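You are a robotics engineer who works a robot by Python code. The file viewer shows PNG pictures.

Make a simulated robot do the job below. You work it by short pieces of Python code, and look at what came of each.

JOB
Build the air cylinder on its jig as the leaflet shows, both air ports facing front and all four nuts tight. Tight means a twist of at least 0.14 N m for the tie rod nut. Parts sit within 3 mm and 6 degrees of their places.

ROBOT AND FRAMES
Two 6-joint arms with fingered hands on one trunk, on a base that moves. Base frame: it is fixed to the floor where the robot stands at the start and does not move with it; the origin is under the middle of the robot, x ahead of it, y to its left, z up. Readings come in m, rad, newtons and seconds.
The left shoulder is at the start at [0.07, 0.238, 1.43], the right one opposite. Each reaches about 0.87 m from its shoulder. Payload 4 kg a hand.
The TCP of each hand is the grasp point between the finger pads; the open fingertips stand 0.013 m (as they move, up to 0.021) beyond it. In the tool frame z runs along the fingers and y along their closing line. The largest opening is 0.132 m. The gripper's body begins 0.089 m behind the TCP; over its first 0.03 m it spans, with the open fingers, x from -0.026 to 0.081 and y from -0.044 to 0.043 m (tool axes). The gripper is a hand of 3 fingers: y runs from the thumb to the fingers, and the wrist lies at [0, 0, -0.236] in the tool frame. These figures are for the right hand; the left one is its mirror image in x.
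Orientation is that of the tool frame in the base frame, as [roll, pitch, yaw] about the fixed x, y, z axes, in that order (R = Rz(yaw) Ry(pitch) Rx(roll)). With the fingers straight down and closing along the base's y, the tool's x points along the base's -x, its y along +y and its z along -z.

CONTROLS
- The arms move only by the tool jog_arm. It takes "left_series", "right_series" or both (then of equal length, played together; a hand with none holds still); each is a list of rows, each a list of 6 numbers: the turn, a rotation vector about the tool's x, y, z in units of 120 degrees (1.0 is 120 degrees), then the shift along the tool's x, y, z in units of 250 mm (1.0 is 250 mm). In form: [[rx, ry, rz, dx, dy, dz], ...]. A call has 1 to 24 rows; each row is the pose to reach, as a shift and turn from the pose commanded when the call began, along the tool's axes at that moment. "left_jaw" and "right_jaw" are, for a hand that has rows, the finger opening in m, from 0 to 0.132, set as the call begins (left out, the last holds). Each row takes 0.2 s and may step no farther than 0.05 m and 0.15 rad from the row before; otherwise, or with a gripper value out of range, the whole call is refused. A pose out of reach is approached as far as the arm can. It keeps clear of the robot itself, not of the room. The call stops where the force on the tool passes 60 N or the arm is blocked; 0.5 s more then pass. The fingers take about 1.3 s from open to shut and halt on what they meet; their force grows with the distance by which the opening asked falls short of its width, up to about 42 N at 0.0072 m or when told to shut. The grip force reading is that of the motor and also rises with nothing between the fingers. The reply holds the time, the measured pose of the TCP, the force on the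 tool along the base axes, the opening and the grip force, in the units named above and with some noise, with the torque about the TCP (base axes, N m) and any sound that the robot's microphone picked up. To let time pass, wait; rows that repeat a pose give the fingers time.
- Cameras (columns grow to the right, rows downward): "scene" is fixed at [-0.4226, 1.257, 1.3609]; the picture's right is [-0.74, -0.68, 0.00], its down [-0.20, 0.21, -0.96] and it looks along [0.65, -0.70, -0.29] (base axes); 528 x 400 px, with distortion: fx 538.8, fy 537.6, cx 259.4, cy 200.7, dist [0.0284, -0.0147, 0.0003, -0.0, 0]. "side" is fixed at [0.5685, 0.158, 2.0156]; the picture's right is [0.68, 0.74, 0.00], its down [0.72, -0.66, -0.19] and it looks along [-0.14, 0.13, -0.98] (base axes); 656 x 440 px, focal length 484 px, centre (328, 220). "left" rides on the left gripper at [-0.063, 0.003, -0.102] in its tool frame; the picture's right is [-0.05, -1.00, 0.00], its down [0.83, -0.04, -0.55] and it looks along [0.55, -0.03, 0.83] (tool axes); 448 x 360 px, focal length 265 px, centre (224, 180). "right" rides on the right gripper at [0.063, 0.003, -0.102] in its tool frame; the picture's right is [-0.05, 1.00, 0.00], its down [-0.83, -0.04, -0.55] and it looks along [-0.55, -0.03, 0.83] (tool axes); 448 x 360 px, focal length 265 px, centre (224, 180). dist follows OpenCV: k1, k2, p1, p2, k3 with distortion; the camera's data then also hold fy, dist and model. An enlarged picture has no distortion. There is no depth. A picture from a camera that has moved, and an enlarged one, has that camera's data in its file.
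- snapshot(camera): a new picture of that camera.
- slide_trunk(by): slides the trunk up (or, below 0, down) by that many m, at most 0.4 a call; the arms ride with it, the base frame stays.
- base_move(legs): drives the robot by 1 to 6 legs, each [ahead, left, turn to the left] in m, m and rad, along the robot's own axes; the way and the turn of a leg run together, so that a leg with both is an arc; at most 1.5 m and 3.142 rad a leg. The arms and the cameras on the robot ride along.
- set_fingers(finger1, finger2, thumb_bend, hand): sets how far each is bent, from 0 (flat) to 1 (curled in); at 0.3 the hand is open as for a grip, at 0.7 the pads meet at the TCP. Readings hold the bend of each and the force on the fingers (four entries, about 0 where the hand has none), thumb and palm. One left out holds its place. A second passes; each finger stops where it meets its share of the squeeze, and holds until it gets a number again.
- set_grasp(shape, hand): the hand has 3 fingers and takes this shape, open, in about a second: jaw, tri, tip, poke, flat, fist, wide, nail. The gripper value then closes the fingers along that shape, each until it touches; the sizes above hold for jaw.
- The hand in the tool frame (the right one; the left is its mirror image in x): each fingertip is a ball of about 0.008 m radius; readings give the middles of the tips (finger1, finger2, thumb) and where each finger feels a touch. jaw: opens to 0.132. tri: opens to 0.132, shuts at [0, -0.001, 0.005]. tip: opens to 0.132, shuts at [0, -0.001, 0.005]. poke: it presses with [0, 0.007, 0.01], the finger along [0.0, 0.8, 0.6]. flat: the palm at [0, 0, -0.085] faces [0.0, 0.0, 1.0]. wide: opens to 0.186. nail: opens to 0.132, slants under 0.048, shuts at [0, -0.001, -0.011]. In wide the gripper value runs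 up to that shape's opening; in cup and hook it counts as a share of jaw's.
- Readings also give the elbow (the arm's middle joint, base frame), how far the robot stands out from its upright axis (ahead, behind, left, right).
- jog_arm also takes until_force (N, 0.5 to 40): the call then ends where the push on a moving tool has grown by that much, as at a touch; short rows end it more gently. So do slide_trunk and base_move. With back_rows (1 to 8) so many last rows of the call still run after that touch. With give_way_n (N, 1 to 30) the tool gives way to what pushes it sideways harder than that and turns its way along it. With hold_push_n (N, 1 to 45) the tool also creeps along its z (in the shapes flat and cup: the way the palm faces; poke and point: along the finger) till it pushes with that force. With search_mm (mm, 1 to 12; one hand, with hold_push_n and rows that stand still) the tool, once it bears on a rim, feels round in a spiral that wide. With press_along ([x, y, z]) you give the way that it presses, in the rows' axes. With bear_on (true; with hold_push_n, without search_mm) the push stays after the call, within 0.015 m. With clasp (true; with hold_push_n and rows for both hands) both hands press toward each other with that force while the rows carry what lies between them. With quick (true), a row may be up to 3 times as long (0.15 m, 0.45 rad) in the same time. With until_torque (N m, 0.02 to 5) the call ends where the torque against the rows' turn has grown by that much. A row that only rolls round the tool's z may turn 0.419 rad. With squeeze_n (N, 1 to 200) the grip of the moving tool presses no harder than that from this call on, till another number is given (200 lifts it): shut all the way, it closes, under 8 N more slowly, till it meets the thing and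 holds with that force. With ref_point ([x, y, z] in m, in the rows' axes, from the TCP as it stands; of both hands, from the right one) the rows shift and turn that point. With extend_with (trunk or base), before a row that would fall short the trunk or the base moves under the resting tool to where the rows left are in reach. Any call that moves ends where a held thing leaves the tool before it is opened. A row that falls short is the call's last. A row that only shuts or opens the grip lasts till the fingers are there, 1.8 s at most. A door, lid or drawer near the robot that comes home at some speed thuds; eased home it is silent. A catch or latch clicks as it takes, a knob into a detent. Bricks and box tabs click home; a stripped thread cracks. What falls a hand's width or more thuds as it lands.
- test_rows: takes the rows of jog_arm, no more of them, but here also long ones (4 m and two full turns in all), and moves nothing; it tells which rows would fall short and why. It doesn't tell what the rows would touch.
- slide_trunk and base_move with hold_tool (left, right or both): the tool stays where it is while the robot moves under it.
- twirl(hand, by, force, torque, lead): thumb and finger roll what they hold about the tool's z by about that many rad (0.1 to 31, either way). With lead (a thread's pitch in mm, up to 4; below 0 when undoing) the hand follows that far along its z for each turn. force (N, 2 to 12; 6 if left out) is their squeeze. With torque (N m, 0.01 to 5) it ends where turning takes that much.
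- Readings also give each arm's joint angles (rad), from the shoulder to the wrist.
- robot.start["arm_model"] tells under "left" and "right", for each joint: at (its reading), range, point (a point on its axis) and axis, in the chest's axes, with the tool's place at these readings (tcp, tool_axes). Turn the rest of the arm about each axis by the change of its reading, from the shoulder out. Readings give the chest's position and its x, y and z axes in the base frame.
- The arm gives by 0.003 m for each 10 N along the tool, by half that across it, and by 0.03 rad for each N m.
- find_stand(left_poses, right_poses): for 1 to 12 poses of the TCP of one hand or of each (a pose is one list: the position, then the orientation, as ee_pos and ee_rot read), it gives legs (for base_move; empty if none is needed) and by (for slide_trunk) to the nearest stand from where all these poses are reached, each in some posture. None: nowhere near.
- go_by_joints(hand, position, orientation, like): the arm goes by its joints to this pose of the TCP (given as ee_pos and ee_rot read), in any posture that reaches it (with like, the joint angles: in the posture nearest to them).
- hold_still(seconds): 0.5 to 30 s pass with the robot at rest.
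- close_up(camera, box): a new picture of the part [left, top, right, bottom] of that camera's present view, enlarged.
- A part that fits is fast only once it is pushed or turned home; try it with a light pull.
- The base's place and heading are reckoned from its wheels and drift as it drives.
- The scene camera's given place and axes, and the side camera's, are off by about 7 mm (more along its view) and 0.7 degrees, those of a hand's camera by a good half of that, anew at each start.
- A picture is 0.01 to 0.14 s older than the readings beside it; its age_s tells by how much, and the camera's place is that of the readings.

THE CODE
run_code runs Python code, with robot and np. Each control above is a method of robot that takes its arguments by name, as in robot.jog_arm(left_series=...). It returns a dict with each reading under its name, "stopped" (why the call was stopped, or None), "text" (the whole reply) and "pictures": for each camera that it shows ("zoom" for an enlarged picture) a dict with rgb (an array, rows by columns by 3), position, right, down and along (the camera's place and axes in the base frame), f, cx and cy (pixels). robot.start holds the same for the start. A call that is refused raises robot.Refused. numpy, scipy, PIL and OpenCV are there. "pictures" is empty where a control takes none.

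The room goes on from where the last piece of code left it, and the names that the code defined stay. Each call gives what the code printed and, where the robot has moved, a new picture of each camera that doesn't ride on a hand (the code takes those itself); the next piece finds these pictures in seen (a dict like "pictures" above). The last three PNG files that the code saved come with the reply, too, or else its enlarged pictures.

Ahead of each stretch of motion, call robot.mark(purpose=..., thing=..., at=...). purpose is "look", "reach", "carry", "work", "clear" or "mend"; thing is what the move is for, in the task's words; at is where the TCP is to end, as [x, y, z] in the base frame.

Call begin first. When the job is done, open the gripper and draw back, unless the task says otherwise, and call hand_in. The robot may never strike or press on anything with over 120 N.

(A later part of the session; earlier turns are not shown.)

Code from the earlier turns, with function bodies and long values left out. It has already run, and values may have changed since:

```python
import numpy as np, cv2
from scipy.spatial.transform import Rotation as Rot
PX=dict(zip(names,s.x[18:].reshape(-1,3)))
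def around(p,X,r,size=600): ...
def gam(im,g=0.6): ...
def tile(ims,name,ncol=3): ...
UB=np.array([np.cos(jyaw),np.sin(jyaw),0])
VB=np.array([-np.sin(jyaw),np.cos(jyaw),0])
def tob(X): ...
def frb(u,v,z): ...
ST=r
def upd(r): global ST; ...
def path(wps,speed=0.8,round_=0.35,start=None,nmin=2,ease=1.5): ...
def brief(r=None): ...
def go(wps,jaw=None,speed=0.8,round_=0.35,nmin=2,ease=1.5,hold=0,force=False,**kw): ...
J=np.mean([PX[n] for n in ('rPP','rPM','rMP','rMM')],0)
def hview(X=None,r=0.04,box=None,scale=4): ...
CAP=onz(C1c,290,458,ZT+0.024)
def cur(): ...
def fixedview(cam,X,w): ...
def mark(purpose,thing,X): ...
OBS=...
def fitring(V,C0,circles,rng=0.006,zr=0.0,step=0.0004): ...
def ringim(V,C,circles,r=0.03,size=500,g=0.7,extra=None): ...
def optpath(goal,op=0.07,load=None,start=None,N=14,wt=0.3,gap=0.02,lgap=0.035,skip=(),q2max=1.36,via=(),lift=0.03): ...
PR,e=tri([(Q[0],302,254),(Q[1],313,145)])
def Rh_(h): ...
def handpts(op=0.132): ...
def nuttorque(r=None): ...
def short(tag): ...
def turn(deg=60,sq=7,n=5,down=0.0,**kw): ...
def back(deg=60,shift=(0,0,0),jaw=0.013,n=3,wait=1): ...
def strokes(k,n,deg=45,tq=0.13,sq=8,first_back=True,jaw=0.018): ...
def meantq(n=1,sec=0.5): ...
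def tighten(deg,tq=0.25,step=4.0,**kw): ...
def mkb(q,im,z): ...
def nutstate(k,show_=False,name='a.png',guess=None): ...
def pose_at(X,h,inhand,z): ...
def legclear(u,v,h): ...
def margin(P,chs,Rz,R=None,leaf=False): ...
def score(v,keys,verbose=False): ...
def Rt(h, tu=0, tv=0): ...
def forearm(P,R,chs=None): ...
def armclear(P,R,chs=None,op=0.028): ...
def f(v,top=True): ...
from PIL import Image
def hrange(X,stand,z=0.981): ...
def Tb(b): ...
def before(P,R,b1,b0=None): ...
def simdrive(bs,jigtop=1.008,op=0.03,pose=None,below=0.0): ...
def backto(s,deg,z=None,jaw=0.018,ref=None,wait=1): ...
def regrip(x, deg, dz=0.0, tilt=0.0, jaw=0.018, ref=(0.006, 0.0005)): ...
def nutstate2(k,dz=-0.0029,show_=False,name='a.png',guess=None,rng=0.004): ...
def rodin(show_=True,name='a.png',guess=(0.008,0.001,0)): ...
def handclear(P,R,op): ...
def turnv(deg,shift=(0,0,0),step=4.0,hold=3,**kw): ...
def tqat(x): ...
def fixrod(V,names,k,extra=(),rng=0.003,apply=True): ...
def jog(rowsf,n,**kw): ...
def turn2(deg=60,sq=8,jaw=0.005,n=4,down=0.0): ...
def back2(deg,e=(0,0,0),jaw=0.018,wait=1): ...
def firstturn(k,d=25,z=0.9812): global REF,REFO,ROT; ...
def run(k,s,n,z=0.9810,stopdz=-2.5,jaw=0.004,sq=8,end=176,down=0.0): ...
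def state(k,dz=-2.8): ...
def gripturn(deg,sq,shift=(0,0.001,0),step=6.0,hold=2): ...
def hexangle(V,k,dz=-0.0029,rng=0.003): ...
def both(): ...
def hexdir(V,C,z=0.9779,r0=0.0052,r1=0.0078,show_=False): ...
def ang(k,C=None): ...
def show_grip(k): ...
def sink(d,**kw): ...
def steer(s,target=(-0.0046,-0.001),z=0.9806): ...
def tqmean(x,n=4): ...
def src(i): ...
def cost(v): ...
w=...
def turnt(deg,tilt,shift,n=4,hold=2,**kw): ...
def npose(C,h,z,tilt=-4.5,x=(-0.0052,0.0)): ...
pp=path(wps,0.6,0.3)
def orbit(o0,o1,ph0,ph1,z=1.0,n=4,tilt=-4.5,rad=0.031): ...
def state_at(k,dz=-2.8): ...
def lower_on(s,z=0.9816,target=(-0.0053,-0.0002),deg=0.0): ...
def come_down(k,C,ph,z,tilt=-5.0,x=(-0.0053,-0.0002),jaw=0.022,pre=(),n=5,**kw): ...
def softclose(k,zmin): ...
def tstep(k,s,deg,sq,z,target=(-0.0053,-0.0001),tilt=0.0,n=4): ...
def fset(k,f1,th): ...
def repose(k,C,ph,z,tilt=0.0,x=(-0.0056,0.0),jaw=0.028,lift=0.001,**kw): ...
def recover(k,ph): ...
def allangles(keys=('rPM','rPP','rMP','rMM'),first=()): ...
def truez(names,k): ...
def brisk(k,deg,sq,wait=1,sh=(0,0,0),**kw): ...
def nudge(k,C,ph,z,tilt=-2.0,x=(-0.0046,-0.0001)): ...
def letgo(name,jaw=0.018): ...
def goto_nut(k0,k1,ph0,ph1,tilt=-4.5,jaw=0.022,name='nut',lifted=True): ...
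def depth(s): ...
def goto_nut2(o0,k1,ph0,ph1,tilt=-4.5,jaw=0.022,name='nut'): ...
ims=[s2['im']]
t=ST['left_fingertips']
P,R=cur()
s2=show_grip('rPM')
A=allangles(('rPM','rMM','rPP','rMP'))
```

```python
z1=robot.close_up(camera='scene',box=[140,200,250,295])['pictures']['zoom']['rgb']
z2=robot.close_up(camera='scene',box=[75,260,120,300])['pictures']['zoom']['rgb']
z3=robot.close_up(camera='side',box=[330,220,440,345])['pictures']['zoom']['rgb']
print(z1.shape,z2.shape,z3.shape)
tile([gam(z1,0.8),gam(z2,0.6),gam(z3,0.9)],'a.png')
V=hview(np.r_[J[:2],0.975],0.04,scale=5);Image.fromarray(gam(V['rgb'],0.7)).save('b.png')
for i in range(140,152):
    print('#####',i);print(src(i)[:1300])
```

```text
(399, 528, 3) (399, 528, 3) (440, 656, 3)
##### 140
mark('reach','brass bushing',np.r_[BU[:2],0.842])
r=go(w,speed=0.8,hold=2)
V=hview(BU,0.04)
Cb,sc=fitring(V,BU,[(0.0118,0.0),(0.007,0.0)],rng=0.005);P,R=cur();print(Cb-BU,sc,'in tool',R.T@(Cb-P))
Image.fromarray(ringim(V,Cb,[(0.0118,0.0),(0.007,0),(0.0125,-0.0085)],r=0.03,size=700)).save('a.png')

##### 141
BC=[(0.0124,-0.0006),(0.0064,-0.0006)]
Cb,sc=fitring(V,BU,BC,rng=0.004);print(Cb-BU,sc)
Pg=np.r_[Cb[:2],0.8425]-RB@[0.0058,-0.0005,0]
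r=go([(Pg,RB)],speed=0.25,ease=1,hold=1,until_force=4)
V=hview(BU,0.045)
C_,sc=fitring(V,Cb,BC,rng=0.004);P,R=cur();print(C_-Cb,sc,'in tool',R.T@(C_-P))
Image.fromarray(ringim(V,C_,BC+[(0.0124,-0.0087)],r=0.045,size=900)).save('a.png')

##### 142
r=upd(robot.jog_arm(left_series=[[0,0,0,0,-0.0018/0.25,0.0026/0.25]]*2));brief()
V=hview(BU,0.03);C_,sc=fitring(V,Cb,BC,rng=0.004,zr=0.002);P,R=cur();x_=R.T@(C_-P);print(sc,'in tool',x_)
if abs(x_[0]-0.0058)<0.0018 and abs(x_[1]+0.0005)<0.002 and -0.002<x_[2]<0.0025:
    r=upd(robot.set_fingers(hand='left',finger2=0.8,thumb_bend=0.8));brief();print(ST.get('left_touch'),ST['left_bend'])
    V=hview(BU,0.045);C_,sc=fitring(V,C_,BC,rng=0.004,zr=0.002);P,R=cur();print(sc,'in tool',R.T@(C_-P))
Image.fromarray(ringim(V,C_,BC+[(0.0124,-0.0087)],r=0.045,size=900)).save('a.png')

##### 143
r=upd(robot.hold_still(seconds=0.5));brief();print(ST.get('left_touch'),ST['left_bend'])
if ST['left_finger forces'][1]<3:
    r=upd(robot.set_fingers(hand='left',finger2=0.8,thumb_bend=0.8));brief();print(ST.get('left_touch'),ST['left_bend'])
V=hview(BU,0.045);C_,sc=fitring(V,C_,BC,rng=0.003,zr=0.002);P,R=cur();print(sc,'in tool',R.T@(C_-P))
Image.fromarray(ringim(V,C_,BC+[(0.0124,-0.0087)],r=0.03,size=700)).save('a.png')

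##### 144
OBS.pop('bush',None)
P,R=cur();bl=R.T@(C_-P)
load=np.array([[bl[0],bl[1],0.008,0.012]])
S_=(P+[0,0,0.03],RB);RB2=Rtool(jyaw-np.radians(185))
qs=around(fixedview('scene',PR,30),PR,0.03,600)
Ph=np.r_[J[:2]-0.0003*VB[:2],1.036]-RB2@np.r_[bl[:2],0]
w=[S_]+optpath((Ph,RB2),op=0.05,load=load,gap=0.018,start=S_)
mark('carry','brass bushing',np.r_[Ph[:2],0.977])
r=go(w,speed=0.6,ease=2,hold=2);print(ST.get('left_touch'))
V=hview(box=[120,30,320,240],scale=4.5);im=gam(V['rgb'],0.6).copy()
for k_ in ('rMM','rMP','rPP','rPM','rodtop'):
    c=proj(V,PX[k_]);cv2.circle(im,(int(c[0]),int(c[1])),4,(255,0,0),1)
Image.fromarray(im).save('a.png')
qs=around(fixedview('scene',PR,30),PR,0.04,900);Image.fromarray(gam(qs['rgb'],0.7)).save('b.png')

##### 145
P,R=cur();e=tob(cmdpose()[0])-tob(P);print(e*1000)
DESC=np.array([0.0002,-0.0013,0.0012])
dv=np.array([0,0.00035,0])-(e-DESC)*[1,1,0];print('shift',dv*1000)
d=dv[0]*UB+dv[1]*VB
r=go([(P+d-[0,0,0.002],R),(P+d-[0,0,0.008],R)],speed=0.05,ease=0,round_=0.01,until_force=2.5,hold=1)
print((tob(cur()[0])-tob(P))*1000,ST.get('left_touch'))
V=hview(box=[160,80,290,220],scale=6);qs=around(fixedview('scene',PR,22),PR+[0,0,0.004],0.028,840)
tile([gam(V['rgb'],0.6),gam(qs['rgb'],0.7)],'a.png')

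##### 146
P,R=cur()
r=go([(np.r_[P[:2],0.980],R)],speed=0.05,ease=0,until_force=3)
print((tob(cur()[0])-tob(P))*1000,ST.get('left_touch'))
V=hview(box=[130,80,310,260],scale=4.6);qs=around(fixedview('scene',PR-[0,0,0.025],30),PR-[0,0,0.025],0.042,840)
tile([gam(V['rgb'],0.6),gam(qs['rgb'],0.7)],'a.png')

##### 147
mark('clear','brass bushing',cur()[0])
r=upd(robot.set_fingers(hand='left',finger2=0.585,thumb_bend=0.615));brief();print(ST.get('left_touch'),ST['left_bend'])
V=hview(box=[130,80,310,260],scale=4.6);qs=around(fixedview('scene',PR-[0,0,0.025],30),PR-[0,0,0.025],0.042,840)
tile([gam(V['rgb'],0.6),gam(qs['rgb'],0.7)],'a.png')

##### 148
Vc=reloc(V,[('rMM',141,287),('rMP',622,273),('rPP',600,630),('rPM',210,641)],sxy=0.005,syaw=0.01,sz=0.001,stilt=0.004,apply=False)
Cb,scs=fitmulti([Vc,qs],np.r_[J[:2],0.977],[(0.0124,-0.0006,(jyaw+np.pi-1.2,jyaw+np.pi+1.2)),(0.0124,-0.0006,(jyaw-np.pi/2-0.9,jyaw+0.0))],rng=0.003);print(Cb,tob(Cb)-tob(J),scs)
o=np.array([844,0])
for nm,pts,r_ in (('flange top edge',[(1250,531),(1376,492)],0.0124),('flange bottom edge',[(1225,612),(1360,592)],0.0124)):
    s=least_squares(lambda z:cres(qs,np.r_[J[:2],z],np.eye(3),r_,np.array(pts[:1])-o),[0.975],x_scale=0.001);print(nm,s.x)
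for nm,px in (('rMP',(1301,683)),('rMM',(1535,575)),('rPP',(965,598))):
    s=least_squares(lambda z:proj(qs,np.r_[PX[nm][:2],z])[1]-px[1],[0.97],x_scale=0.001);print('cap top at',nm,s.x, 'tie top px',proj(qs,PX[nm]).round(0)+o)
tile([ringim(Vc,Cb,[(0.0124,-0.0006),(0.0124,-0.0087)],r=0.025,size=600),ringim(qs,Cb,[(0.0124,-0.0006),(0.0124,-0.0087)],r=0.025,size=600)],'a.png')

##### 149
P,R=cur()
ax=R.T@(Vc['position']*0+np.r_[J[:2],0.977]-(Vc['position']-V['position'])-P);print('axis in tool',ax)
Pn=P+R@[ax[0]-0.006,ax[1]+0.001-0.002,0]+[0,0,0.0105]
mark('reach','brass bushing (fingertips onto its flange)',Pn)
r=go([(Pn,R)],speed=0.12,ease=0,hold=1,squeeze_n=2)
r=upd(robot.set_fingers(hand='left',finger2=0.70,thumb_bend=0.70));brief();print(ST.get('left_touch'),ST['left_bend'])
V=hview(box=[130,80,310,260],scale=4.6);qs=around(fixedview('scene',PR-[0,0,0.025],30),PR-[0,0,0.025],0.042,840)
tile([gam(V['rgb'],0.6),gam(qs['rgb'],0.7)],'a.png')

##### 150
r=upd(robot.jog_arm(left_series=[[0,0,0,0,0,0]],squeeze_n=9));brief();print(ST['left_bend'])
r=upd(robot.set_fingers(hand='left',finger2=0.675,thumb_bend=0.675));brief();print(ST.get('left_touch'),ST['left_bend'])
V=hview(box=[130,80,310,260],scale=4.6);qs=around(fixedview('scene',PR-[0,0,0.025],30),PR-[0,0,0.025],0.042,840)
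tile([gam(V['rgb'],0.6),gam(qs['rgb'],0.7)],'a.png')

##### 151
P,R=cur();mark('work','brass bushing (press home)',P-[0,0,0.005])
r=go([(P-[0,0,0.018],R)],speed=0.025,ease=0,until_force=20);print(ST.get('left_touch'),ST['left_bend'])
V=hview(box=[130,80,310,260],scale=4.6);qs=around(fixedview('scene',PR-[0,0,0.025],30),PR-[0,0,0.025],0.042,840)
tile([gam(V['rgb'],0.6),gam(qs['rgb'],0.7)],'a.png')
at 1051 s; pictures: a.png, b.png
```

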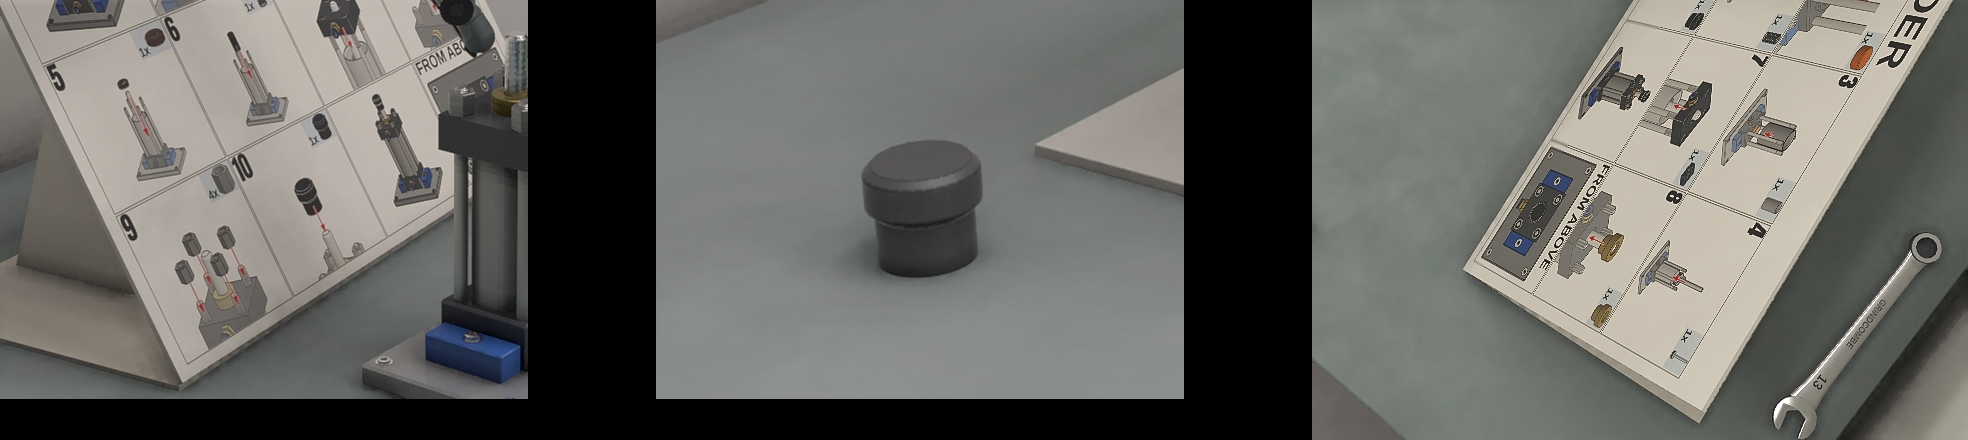

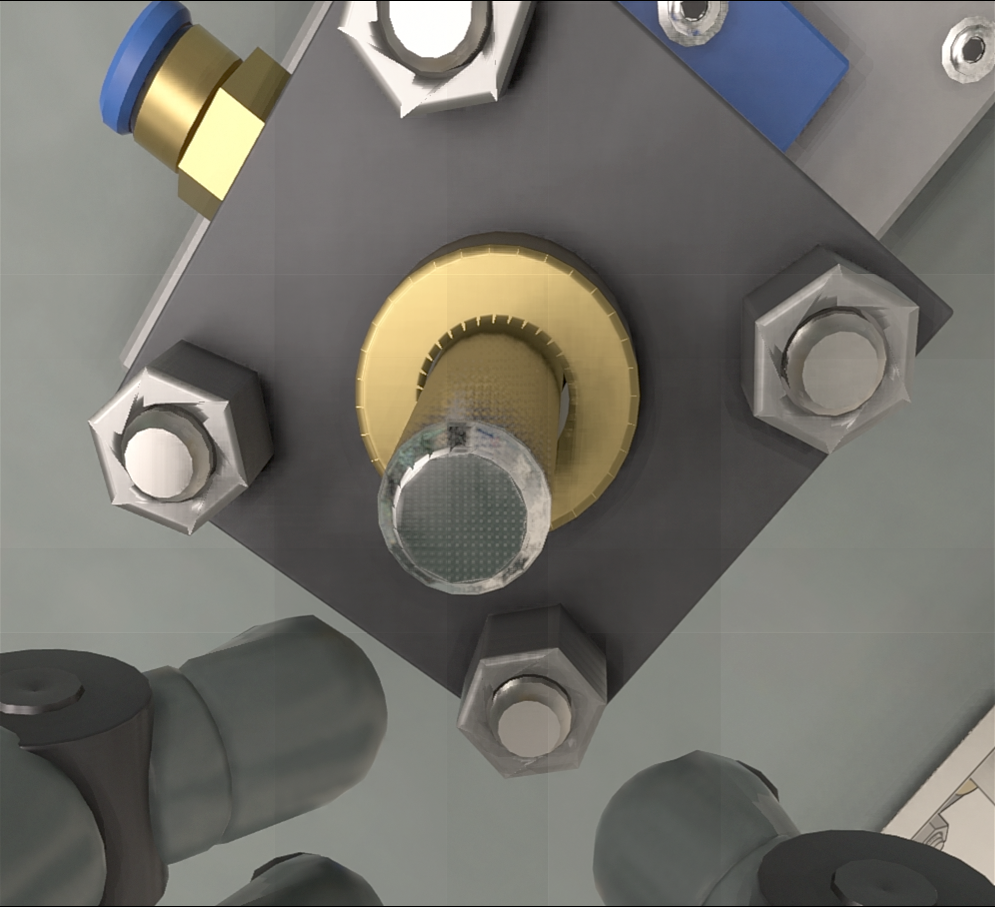

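```python
z1=robot.close_up(camera='scene',box=[185,218,245,282])['pictures']['zoom']['rgb']
Image.fromarray(cv2.resize(gam(z1,0.8),None,fx=2,fy=2,interpolation=cv2.INTER_CUBIC)).save('a.png')
qs=around(fixedview('scene',PR-[0,0,0.025],30),PR-[0,0,0.025],0.042,840)
Image.fromarray(gam(qs['rgb'],0.6)).save('b.png')
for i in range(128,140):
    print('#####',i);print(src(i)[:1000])
```

```text
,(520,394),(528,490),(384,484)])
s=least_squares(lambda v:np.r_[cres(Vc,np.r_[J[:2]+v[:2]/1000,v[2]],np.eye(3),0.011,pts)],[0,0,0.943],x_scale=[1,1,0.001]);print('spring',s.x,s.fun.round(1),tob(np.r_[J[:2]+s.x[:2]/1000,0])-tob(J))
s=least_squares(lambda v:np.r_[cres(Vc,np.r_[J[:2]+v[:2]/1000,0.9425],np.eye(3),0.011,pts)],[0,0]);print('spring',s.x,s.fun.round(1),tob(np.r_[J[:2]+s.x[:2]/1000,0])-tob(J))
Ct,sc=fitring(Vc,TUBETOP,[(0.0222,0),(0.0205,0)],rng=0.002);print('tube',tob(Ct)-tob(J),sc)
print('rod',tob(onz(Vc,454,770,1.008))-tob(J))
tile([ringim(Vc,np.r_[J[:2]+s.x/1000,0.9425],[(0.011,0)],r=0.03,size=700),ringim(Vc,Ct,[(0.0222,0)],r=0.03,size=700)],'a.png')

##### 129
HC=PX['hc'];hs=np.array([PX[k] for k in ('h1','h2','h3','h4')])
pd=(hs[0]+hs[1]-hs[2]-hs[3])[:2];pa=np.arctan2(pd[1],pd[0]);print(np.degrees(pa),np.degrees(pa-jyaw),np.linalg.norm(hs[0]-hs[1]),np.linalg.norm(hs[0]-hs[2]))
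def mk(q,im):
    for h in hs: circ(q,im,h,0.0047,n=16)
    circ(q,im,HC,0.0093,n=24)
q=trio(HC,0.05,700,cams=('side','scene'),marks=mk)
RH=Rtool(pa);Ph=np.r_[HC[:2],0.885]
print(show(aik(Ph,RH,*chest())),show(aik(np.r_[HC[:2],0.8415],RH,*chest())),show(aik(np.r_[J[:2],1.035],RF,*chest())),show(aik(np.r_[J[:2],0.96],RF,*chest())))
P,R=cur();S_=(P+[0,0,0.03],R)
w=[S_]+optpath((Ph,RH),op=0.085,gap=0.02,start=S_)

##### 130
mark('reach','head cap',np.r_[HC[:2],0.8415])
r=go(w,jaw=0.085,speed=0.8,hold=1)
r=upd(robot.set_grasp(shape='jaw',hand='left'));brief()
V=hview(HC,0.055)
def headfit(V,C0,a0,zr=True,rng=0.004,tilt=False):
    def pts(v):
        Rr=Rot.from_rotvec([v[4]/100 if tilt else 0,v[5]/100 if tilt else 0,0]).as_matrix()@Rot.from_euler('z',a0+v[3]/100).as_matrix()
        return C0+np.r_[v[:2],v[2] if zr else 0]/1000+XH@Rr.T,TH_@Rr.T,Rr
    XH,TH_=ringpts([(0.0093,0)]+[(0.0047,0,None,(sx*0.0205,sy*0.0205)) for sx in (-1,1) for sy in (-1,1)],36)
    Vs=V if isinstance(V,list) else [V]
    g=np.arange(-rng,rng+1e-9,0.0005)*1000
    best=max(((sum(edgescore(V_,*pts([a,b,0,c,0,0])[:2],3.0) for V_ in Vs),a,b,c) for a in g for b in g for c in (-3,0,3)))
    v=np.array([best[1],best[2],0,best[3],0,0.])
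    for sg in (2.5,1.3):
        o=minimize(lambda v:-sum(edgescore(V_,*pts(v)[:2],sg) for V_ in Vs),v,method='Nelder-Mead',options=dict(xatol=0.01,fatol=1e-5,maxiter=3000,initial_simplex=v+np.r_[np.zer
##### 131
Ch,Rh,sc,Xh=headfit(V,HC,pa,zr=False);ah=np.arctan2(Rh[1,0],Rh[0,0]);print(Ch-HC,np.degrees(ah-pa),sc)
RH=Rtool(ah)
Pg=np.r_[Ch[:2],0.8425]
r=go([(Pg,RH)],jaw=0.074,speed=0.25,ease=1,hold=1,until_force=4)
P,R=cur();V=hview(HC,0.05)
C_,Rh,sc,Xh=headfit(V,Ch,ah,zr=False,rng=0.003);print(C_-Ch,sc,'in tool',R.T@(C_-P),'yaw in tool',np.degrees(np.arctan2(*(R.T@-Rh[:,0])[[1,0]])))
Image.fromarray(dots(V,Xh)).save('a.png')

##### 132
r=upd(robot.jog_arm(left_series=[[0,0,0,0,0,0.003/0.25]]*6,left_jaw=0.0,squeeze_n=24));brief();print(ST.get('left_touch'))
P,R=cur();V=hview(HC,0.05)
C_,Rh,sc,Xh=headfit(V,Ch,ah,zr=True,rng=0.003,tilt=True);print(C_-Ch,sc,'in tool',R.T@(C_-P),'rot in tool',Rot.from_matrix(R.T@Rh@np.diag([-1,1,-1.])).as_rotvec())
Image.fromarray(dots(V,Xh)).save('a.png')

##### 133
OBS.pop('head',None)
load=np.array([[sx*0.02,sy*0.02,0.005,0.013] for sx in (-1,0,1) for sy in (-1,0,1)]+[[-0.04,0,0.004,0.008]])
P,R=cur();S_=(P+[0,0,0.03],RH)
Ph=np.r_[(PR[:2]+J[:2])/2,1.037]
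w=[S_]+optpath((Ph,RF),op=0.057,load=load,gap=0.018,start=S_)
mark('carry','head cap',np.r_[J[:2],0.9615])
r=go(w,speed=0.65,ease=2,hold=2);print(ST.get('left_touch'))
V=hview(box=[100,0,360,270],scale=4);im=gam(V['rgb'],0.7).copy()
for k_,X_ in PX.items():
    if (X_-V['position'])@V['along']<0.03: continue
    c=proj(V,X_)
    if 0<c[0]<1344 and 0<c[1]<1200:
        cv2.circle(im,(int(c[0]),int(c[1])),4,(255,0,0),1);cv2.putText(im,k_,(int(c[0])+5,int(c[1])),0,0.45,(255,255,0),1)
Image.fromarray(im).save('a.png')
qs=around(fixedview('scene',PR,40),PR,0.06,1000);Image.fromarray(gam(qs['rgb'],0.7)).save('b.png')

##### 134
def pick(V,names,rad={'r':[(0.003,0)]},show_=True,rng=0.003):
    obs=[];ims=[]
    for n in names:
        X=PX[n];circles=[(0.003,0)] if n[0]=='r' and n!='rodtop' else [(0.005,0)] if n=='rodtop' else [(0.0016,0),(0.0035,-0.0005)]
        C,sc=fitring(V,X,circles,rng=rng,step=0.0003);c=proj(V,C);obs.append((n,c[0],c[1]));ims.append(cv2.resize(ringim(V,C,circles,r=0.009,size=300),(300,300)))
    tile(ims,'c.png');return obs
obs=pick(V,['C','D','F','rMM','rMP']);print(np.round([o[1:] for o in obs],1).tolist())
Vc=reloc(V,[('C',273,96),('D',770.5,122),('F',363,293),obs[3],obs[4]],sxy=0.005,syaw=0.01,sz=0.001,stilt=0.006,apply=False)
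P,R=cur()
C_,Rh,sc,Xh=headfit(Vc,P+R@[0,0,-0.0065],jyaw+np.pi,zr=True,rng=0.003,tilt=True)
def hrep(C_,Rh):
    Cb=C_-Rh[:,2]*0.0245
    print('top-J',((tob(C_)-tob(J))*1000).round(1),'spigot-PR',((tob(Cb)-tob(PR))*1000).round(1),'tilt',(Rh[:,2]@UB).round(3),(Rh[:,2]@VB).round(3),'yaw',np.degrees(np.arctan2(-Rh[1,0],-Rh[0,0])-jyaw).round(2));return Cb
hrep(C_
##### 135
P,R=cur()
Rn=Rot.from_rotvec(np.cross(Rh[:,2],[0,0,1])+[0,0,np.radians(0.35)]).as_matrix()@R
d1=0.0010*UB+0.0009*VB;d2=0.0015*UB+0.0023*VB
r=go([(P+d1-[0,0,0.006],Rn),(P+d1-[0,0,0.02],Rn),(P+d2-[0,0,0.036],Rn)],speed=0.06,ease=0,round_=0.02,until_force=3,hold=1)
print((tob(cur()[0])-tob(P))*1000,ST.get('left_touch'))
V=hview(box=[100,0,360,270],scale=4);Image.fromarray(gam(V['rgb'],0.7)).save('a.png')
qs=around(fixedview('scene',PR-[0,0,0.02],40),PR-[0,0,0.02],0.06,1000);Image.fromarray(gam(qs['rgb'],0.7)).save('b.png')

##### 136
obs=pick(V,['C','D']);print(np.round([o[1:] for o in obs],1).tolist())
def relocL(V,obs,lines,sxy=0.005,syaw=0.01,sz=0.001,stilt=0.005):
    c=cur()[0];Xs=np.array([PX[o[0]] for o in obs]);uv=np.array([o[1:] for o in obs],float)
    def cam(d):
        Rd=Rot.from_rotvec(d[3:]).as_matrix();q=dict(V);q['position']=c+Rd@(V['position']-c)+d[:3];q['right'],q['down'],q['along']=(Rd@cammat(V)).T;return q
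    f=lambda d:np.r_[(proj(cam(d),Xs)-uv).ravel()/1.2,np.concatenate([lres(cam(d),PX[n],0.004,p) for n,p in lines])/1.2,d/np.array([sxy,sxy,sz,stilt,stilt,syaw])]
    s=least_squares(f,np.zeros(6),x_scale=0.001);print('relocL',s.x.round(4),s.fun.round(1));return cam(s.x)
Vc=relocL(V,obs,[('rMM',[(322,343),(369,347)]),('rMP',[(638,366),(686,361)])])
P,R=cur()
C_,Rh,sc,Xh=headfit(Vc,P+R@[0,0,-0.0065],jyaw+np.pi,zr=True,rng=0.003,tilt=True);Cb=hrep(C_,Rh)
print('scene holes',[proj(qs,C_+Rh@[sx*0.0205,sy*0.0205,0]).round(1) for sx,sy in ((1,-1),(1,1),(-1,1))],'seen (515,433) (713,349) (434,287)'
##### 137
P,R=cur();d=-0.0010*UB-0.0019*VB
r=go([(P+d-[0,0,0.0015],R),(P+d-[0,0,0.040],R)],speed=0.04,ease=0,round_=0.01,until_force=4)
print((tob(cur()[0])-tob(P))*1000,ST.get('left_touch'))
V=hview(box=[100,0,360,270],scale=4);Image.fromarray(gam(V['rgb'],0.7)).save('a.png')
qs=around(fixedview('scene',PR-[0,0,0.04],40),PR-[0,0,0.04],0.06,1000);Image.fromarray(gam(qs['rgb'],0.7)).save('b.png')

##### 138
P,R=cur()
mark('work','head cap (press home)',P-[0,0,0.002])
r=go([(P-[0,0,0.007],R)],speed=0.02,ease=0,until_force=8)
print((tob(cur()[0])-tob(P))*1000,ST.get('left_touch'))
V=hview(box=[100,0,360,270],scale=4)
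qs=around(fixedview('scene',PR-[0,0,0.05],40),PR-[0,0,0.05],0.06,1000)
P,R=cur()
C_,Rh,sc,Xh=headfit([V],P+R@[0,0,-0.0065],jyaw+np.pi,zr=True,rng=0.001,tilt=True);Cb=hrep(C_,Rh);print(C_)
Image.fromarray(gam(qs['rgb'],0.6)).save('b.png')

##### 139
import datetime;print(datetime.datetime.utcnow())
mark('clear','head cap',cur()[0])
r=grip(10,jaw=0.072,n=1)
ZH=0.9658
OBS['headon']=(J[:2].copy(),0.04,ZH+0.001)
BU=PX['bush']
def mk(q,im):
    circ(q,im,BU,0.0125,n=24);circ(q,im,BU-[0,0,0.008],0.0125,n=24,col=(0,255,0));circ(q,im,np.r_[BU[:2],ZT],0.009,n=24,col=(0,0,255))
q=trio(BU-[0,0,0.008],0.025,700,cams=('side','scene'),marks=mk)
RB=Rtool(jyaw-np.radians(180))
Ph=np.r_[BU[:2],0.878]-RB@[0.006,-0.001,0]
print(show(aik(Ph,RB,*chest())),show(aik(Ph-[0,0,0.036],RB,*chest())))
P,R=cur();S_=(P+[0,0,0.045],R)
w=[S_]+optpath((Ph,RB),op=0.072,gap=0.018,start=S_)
at 1051 s; pictures: a.png, b.png
```

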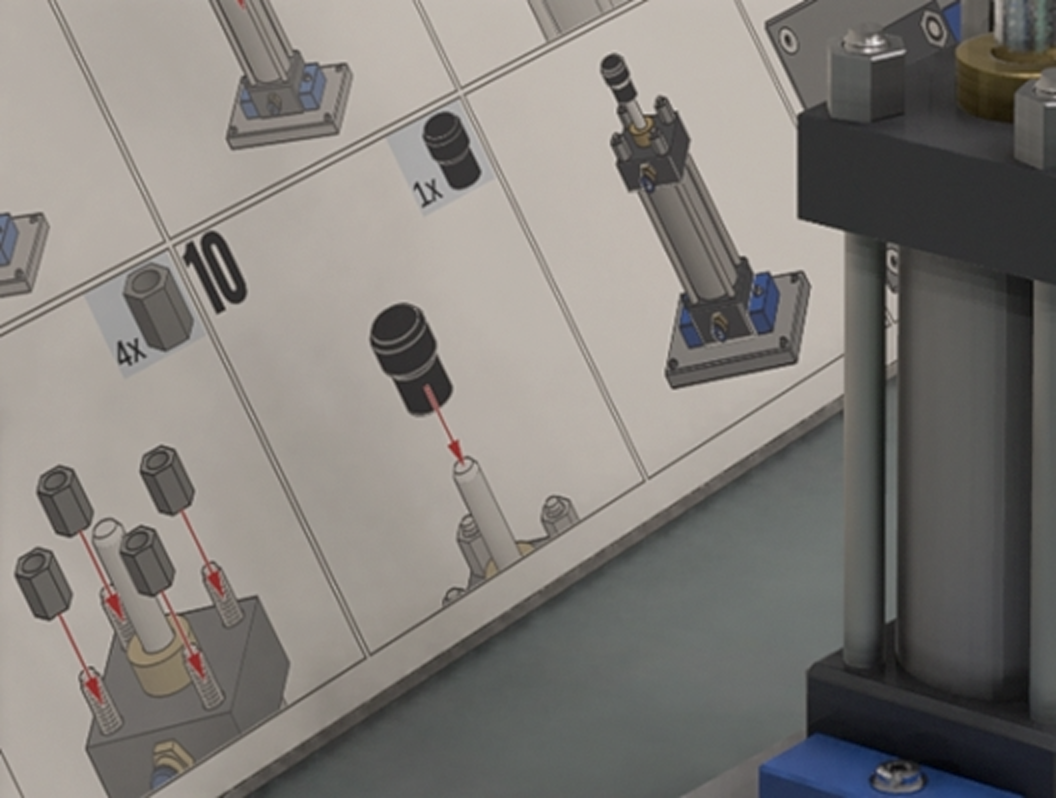

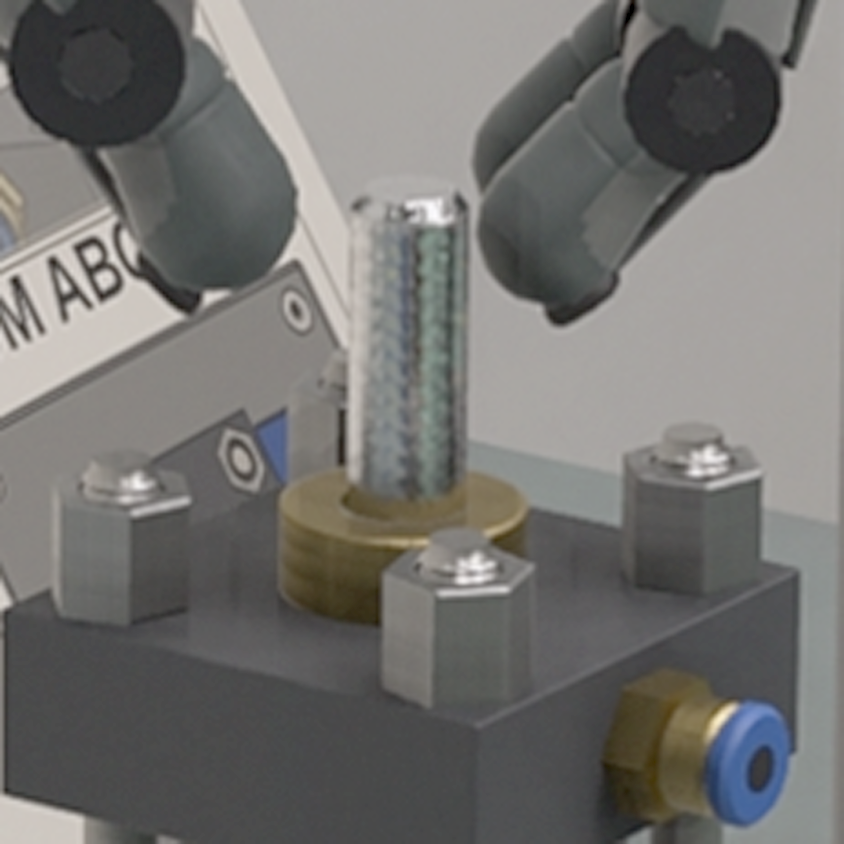

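```python
qc=around(fixedview('scene',CAP-[0,0,0.012],22),CAP-[0,0,0.012],0.03,800)
CC=[(0.011,0),(0.013,-0.002),(0.013,-0.011),(0.0105,-0.024)]
Image.fromarray(ringim(qc,CAP,CC,r=0.03,size=800)).save('a.png')
print(OBS)
P,R=cur();print('h now',np.degrees(np.arctan2(R[1,0],R[0,0])), np.degrees(np.arctan2(Rh_(-237)[1,0],Rh_(-237)[0,0])))
for h in range(-300,-90,15):
    print(h,armclear(np.r_[CAP[:2],0.8445],Rh_(h),op=0.05))
```

```text
{'base': (array([0.3476615 , 0.44087754]), 0.082, 0.866), 'cap': (array([0.59820248, 0.68654226]), 0.014, 0.847), 'piston': (array([0.3476615 , 0.44087754]), 0.006, 1.008), 'headon': (array([0.3476615 , 0.44087754]), 0.04, 0.9668), 'bushon': (array([0.3476615 , 0.44087754]), 0.013, 0.976), 'rMM': (array([0.33037127, 0.4176635 ]), 0.004, 0.981), 'rMP': (array([0.32436698, 0.45808892]), 0.004, 0.981), 'rPP': (array([0.36497695, 0.46416519]), 0.004, 0.981), 'rPM': (array([0.37093081, 0.42359254]), 0.004, 0.981), 'nutMP': (array([0.32436698, 0.45808892]), 0.0075, 0.978), 'nutPM': (array([0.37093081, 0.42359254]), 0.0075, 0.978), 'nutMM': (array([0.33037127, 0.4176635 ]), 0.0075, 0.978), 'nutPP': (array([0.36497695, 0.46416519]), 0.0075, 0.978)}
h now -48.076437658987196 -48.94828000666399
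-300 {'q': [-0.37, 0.9, 0.0, 0.91, 1.27, -0.87, -2.95], 'ok': True, 'leafH': 0.0327, 'leafA': 0.0174, 'wall': 0.1064}
-285 {'q': [-0.37, 0.9, 0.0, 0.91, 1.27, -0.87, -2.68], 'ok': True, 'leafH': 0.0327, 'leafA': 0.0174, 'wall': 0.0999}
-270 {'q': [-0.37, 0.9, 0.0, 0.91, 1.27, -0.87, -2.42], 'ok': True, 'leafH': 0.0327, 'leafA': 0.0174, 'wall': 0.0976}
-255 {'q': [-0.37, 0.9, 0.0, 0.91, 1.27, -0.87, -2.16], 'ok': True, 'leafH': 0.0327, 'leafA': 0.0174, 'wall': 0.0999}
-240 {'q': [-0.37, 0.9, 0.0, 0.91, 1.27, -0.87, -1.9], 'ok': True, 'leafH': 0.0327, 'leafA': 0.0174, 'wall': 0.1064}
-225 {'q': [-0.37, 0.9, 0.0, 0.91, 1.27, -0.87, -1.64], 'ok': True, 'leafH': 0.0327, 'leafA': 0.0174, 'wall': 0.1168}
-210 {'q': [-0.37, 0.9, 0.0, 0.91, 1.27, -0.87, -1.37], 'ok': True, 'leafH': 0.0327, 'leafA': 0.0174, 'wall': 0.1288}
-195 {'q': [-0.37, 0.9, 0.0, 0.91, 1.27, -0.87, -1.11], 'ok': True, 'leafH': 0.0327, 'leafA': 0.0174, 'wall': 0.1253}
-180 {'q': [-0.37, 0.9, 0.0, 0.91, 1.27, -0.87, -0.85], 'ok': True, 'leafH': 0.0327, 'leafA': 0.0174, 'wall': 0.1241}
-165 {'q': [-0.37, 0.9, 0.0, 0.91, 1.27, -0.87, -0.59], 'ok': True, 'leafH': 0.0327, 'leafA': 0.0174, 'wall': 0.1253}
-150 {'q': [-0.37, 0.9, 0.0, 0.91, 1.27, -0.87, -0.33], 'ok': True, 'leafH': 0.0246, 'leafA': 0.0174, 'wall': 0.12}
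-135 {'q': [-0.37, 0.9, 0.0, 0.91, 1.27, -0.87, -0.07], 'ok': True, 'leafH': 0.0234, 'leafA': 0.0174, 'wall': 0.1083}
-120 {'q': [-0.37, 0.9, 0.0, 0.91, 1.27, -0.87, 0.2], 'ok': True, 'leafH': 0.0307, 'leafA': 0.0174, 'wall': 0.1004}
-105 {'q': [-0.37, 0.9, 0.0, 0.91, 1.27, -0.87, 0.46], 'ok': True, 'leafH': 0.0327, 'leafA': 0.0174, 'wall': 0.0967}
at 1051 s; pictures: a.png
```

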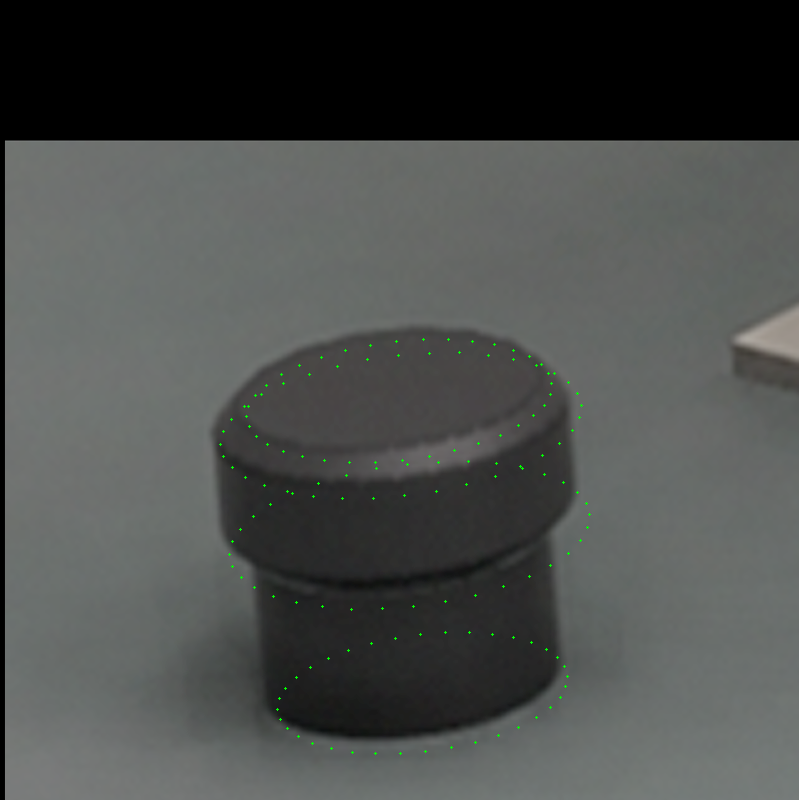

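```python
LEAN=Rot.from_rotvec(-np.radians(3.0)*UB).as_matrix()
RCg=LEAN@Rh_(-265)
print('wrist offset uv',(-0.236*RCg[:,2])@UB,(-0.236*RCg[:,2])@VB)
CAP2=CAP.copy()
qq=qc;Cc,sc=fitring(qc,CAP,[(0.011,0),(0.013,-0.002)],rng=0.005);print(Cc-CAP,sc)
Pg=np.r_[Cc[:2],0.8455]-RCg@[0,0.0017,0];Ph=Pg-RCg[:,2]*0.04
print(armclear(Pg,RCg,op=0.046));print(armclear(Ph,RCg,op=0.046))
P,R=cur();S_=(P+[0,0,0.035]+0.004*(P-J)/np.linalg.norm((P-J)[:2])*[1,1,0],R)
w=[S_]+optpath((Ph,RCg),op=0.046,gap=0.018,start=S_)
pp=path(w,0.8);print(len(pp),np.array([handclear(*p_,0.046) for p_ in pp[:6]]).min(0),np.array([handclear(*p_,0.018) for p_ in pp[:6]]).min(0))
print([ (armclear(*p_,op=0.046)['leafH'],armclear(*p_,op=0.046)['leafA']) for p_ in pp])
```

```text
wrist offset uv -1.4173825695100684e-20 0.012351285673334742
[ 0.00272946 -0.00079952  0.        ] 0.3730677674207206
{'q': [-0.39, 0.91, 0.0, 0.89, 1.36, -0.83, -2.4], 'ok': True, 'leafH': 0.0419, 'leafA': 0.0293, 'wall': 0.0956}
{'q': [-0.61, 1.07, 0.0, 1.1, 1.49, -0.77, -2.27], 'ok': True, 'leafH': 0.0337, 'leafA': 0.0392, 'wall': 0.0956}
opt: leaf -0.016 obs [0.031 0.023 0.021 0.018 0.022 0.027 0.03  0.037 0.082 0.083 0.081 0.046 0.043 0.012 0.012 0.028] q2max 1.07 q6max 1.69 tiltmax 5.0
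  uvz [[0.176, 0.367, 1.035], [0.212, 0.369, 1.012], [0.247, 0.376, 0.989], [0.272, 0.39, 0.971], [0.346, 0.432, 0.929], [0.34, 0.462, 0.916], [0.321, 0.524, 0.879], [0.414, 0.613, 0.874]]
Traceback (most recent call last):
  File "code435", line 9, in <module>
    w=[S_]+optpath((Ph,RCg),op=0.046,gap=0.018,start=S_)
           ~~~~~~~^^^^^^^^^^^^^^^^^^^^^^^^^^^^^^^^^^^^^^
  File "code63", line 40, in optpath
    if (lg-dl).max()>0.006 or (og-do).max()>0.005: raise RuntimeError('clearance not met')
                                                   ^^^^^^^^^^^^^^^^^^^^^^^^^^^^^^^^^^^^^^^
RuntimeError: clearance not met
at 1051 s; pictures: none, as the robot has not moved
```

```python
via=[frb([0.185,0.49,1.035]) if frb.__code__.co_argcount==1 else frb(0.185,0.49,1.035), frb([0.27,0.62,0.97]) if frb.__code__.co_argcount==1 else frb(0.27,0.62,0.97)]
w=[S_]+optpath((Ph,RCg),op=0.046,gap=0.018,start=S_,via=via)
pp=path(w,0.8);print(len(pp),np.array([handclear(*p_,0.046) for p_ in pp[:8]]).min(0),np.array([handclear(*p_,0.018) for p_ in pp[:8]]).min(0))
print([ (armclear(*p_,op=0.046)['leafH'],armclear(*p_,op=0.046)['leafA']) for p_ in pp])
print([tob(p_[0]).round(3).tolist() for p_ in pp])
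```

```text
opt: leaf 0.026 obs [0.031 0.018 0.018 0.022 0.025 0.035 0.048 0.065 0.088 0.084 0.072 0.063 0.045 0.029 0.025 0.028] q2max 1.36 q6max 1.69 tiltmax 5.0
  uvz [[0.176, 0.367, 1.035], [0.194, 0.418, 1.034], [0.211, 0.464, 1.009], [0.234, 0.508, 0.973], [0.265, 0.551, 0.937], [0.308, 0.588, 0.91], [0.359, 0.61, 0.893], [0.413, 0.61, 0.886]]
14 [0.015  0.0319 0.0206 0.0435 0.0253 0.023 ] [0.0103 0.0263 0.0214 0.0414 0.0293 0.0168]
[(0.1498, 0.2182), (0.1539, 0.2173), (0.1403, 0.2278), (0.121, 0.2346), (0.0983, 0.2205), (0.0729, 0.1982), (0.0476, 0.1728), (0.0338, 0.1464), (0.0425, 0.1206), (0.0388, 0.0972), (0.0337, 0.0765), (0.0335, 0.0571), (0.0356, 0.0416), (0.0337, 0.0392)]
[[0.175, 0.369, 1.011], [0.181, 0.382, 1.034], [0.193, 0.415, 1.033], [0.205, 0.448, 1.019], [0.217, 0.477, 0.999], [0.231, 0.503, 0.977], [0.248, 0.529, 0.955], [0.268, 0.553, 0.935], [0.293, 0.576, 0.918], [0.322, 0.595, 0.905], [0.355, 0.608, 0.895], [0.391, 0.611, 0.888], [0.428, 0.606, 0.886], [0.44, 0.603, 0.885]]
at 1051 s; pictures: none, as the robot has not moved
```

```python
mark('reach','black rod cap',Pg)
r=go(w,jaw=0.046,speed=0.75,ease=2,hold=1)
V=hview(Cc,0.04)
CT=[(0.011,0),(0.013,-0.002)]
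C1,sc=fitring(V,Cc,CT,rng=0.007);P,R=cur();print(C1-Cc,sc,'in tool',R.T@(C1-P))
Image.fromarray(ringim(V,C1,CT+[(0.013,-0.0105),(0.0105,-0.024)],r=0.03,size=800,g=0.55)).save('a.png')
```

```text
t 1055.2 stop None pos [0.6155, 0.7021, 0.8873] rot [-3.141, -0.051, -1.353] F [-0.2, -1.0, 0.0] T [0.0, 0.01, -0.06] open 0.047 grip 0.0
   ff [0.0, 0.0, 0.0, 0.0, 0.0, 0.0] tips [[-0.0119, 0.0303, 0.0052], [0.0118, 0.0309, 0.0056], [-0.0001, -0.0319, 0.0039]] q [-0.637, 1.084, 0.0, 1.115, 1.511, -0.754, -2.26] chest [-0.0748, 0.6852, 1.485]
   >> left joints allow a turn about the tool's z of: [0.698, -5.236]
[-0.0020913   0.00273334  0.        ] 0.6553136967614104 in tool [-0.00097203  0.00445482  0.04113573]
at 1055 s; pictures: scene, side, a.png
```

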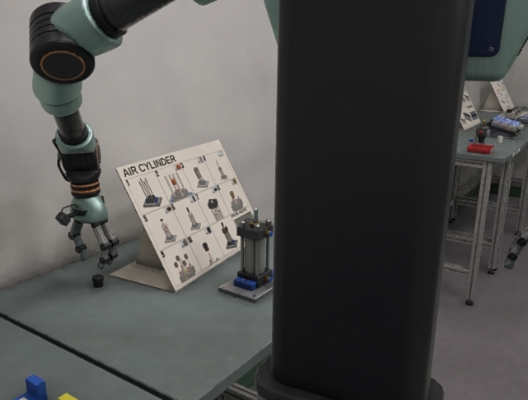

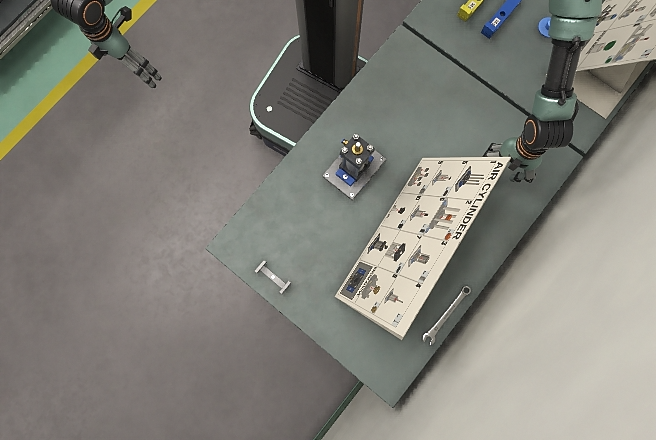

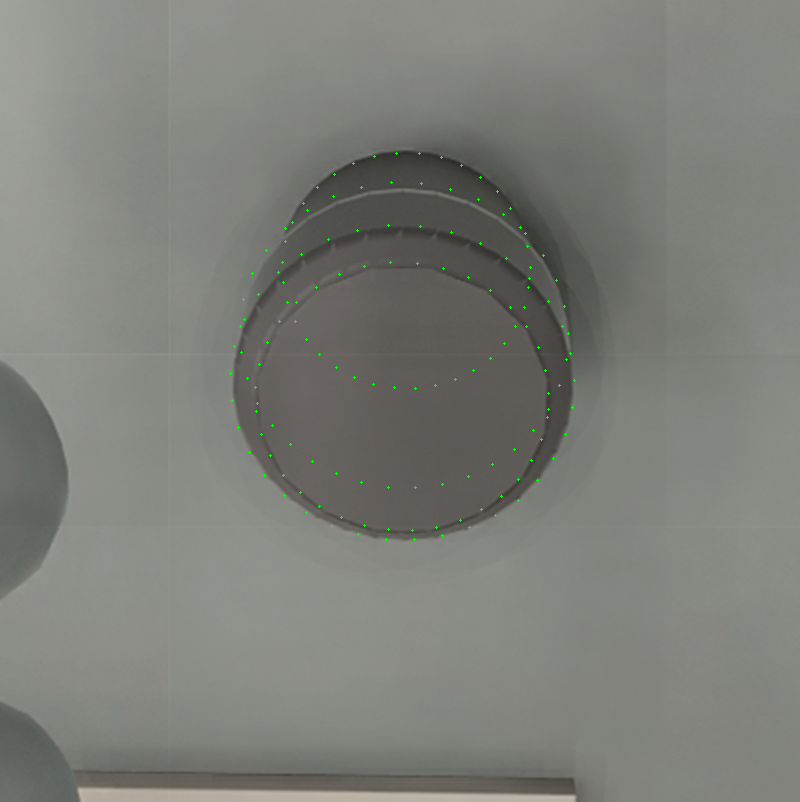

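```python
CT=[(0.0108,0),(0.0128,-0.0018)]
C1,sc=fitring(V,C1,CT,rng=0.001)
Pg=np.r_[C1[:2],0.8410]-RCg@[0,0.0017,0.005]
print(Pg)
r=go([(Pg,RCg)],jaw=0.040,speed=0.3,ease=1,hold=1)
V=hview(C1,0.04)
C2,sc=fitring(V,C1,CT,rng=0.003,zr=0.002);P,R=cur();print(C2-C1,sc,'in tool',R.T@(C2-P),P)
qs=around(fixedview('scene',C1,25),C1,0.04,700)
tile([ringim(V,C2,CT+[(0.0128,-0.0095),(0.0105,-0.024)],r=0.04,size=700,g=0.55),gam(qs['rgb'],0.6)],'a.png')
```

```text
[0.6005952  0.68894999 0.84598539]
t 1056.5 stop None pos [0.6169, 0.698, 0.8456] rot [3.14, -0.053, -1.354] F [0.6, -0.4, 0.5] T [-0.01, 0.0, -0.05] open 0.0397 grip 0.1
   ff [0.0, 0.0, 0.0, 0.0, 0.0, 0.0] tips [[-0.0123, 0.0279, 0.0048], [0.0127, 0.0279, 0.0054], [0.0005, -0.0286, 0.0047]] q [-0.403, 0.918, 0.0, 0.902, 1.363, -0.819, -2.396] chest [-0.075, 0.6852, 1.485]
   >> left joints allow a turn about the tool's z of: [0.524, -5.411]
[ 0.00193788 -0.00098221 -0.00048241] 0.6277261548544133 in tool [-0.00157661  0.00315686 -0.00016189] [0.60434697 0.6864986  0.8456    ]
at 1057 s; pictures: scene, side, a.png
```

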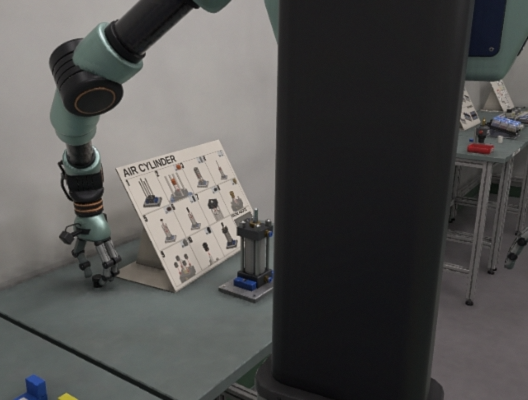

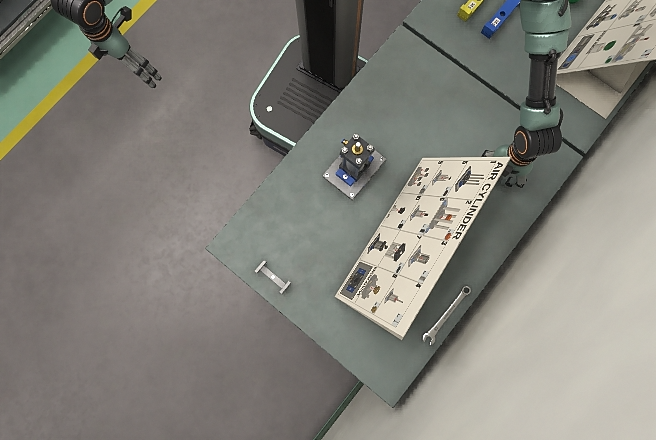

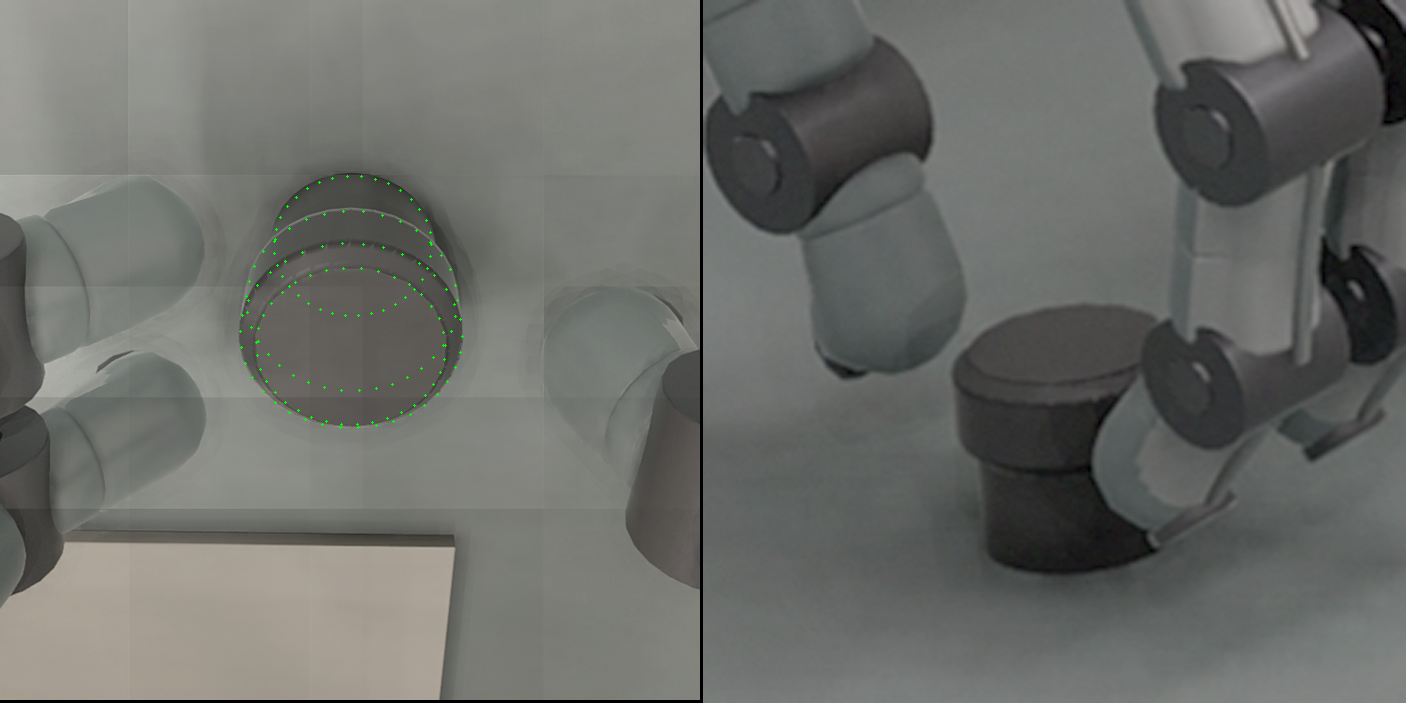

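```python
d=[-0.0015/0.25,0.0013/0.25,0]
upd(robot.jog_arm(left_series=[[0,0,0,*d]]*5,left_jaw=0.005,squeeze_n=6));brief();print(ST.get('left_touch'))
V=hview(C2,0.04)
C3,sc=fitring(V,C2,CT,rng=0.003,zr=0.002);P,R=cur();print(C3-C2,sc,'in tool',R.T@(C3-P),P)
qs=around(fixedview('scene',C1,25),C1,0.04,700)
tile([ringim(V,C3,CT+[(0.0128,-0.0095),(0.0105,-0.024)],r=0.04,size=700,g=0.55),gam(qs['rgb'],0.6)],'a.png')
```

```text
t 1057.6 stop None pos [0.6139, 0.6981, 0.8452] rot [3.14, -0.053, -1.354] F [-0.9, 0.6, 0.6] T [-0.02, 0.0, 0.0] open 0.0186 grip 6.5
   ff [3.4, 2.5, 0.0, 0.1, 5.9, 0.1] tips [[-0.0122, 0.0171, 0.005], [0.0114, 0.0166, 0.0048], [-0.0002, -0.0182, 0.0044]] q [-0.414, 0.918, 0.0, 0.913, 1.363, -0.813, -2.388] chest [-0.0748, 0.6851, 1.485]
   >> left joints allow a turn about the tool's z of: [0.524, -5.411]
[[-0.0077, 0.0114, 0.0062], [0.0076, 0.0115, 0.0051], [-0.0007, -0.0115, 0.0043]]
[-0.00176974 -0.00092754  0.00140046] 0.6527078901031886 in tool [-0.00023785  0.00218531 -0.00189541] [0.60134599 0.68656287 0.8452    ]
at 1058 s; pictures: scene, side, a.png
```

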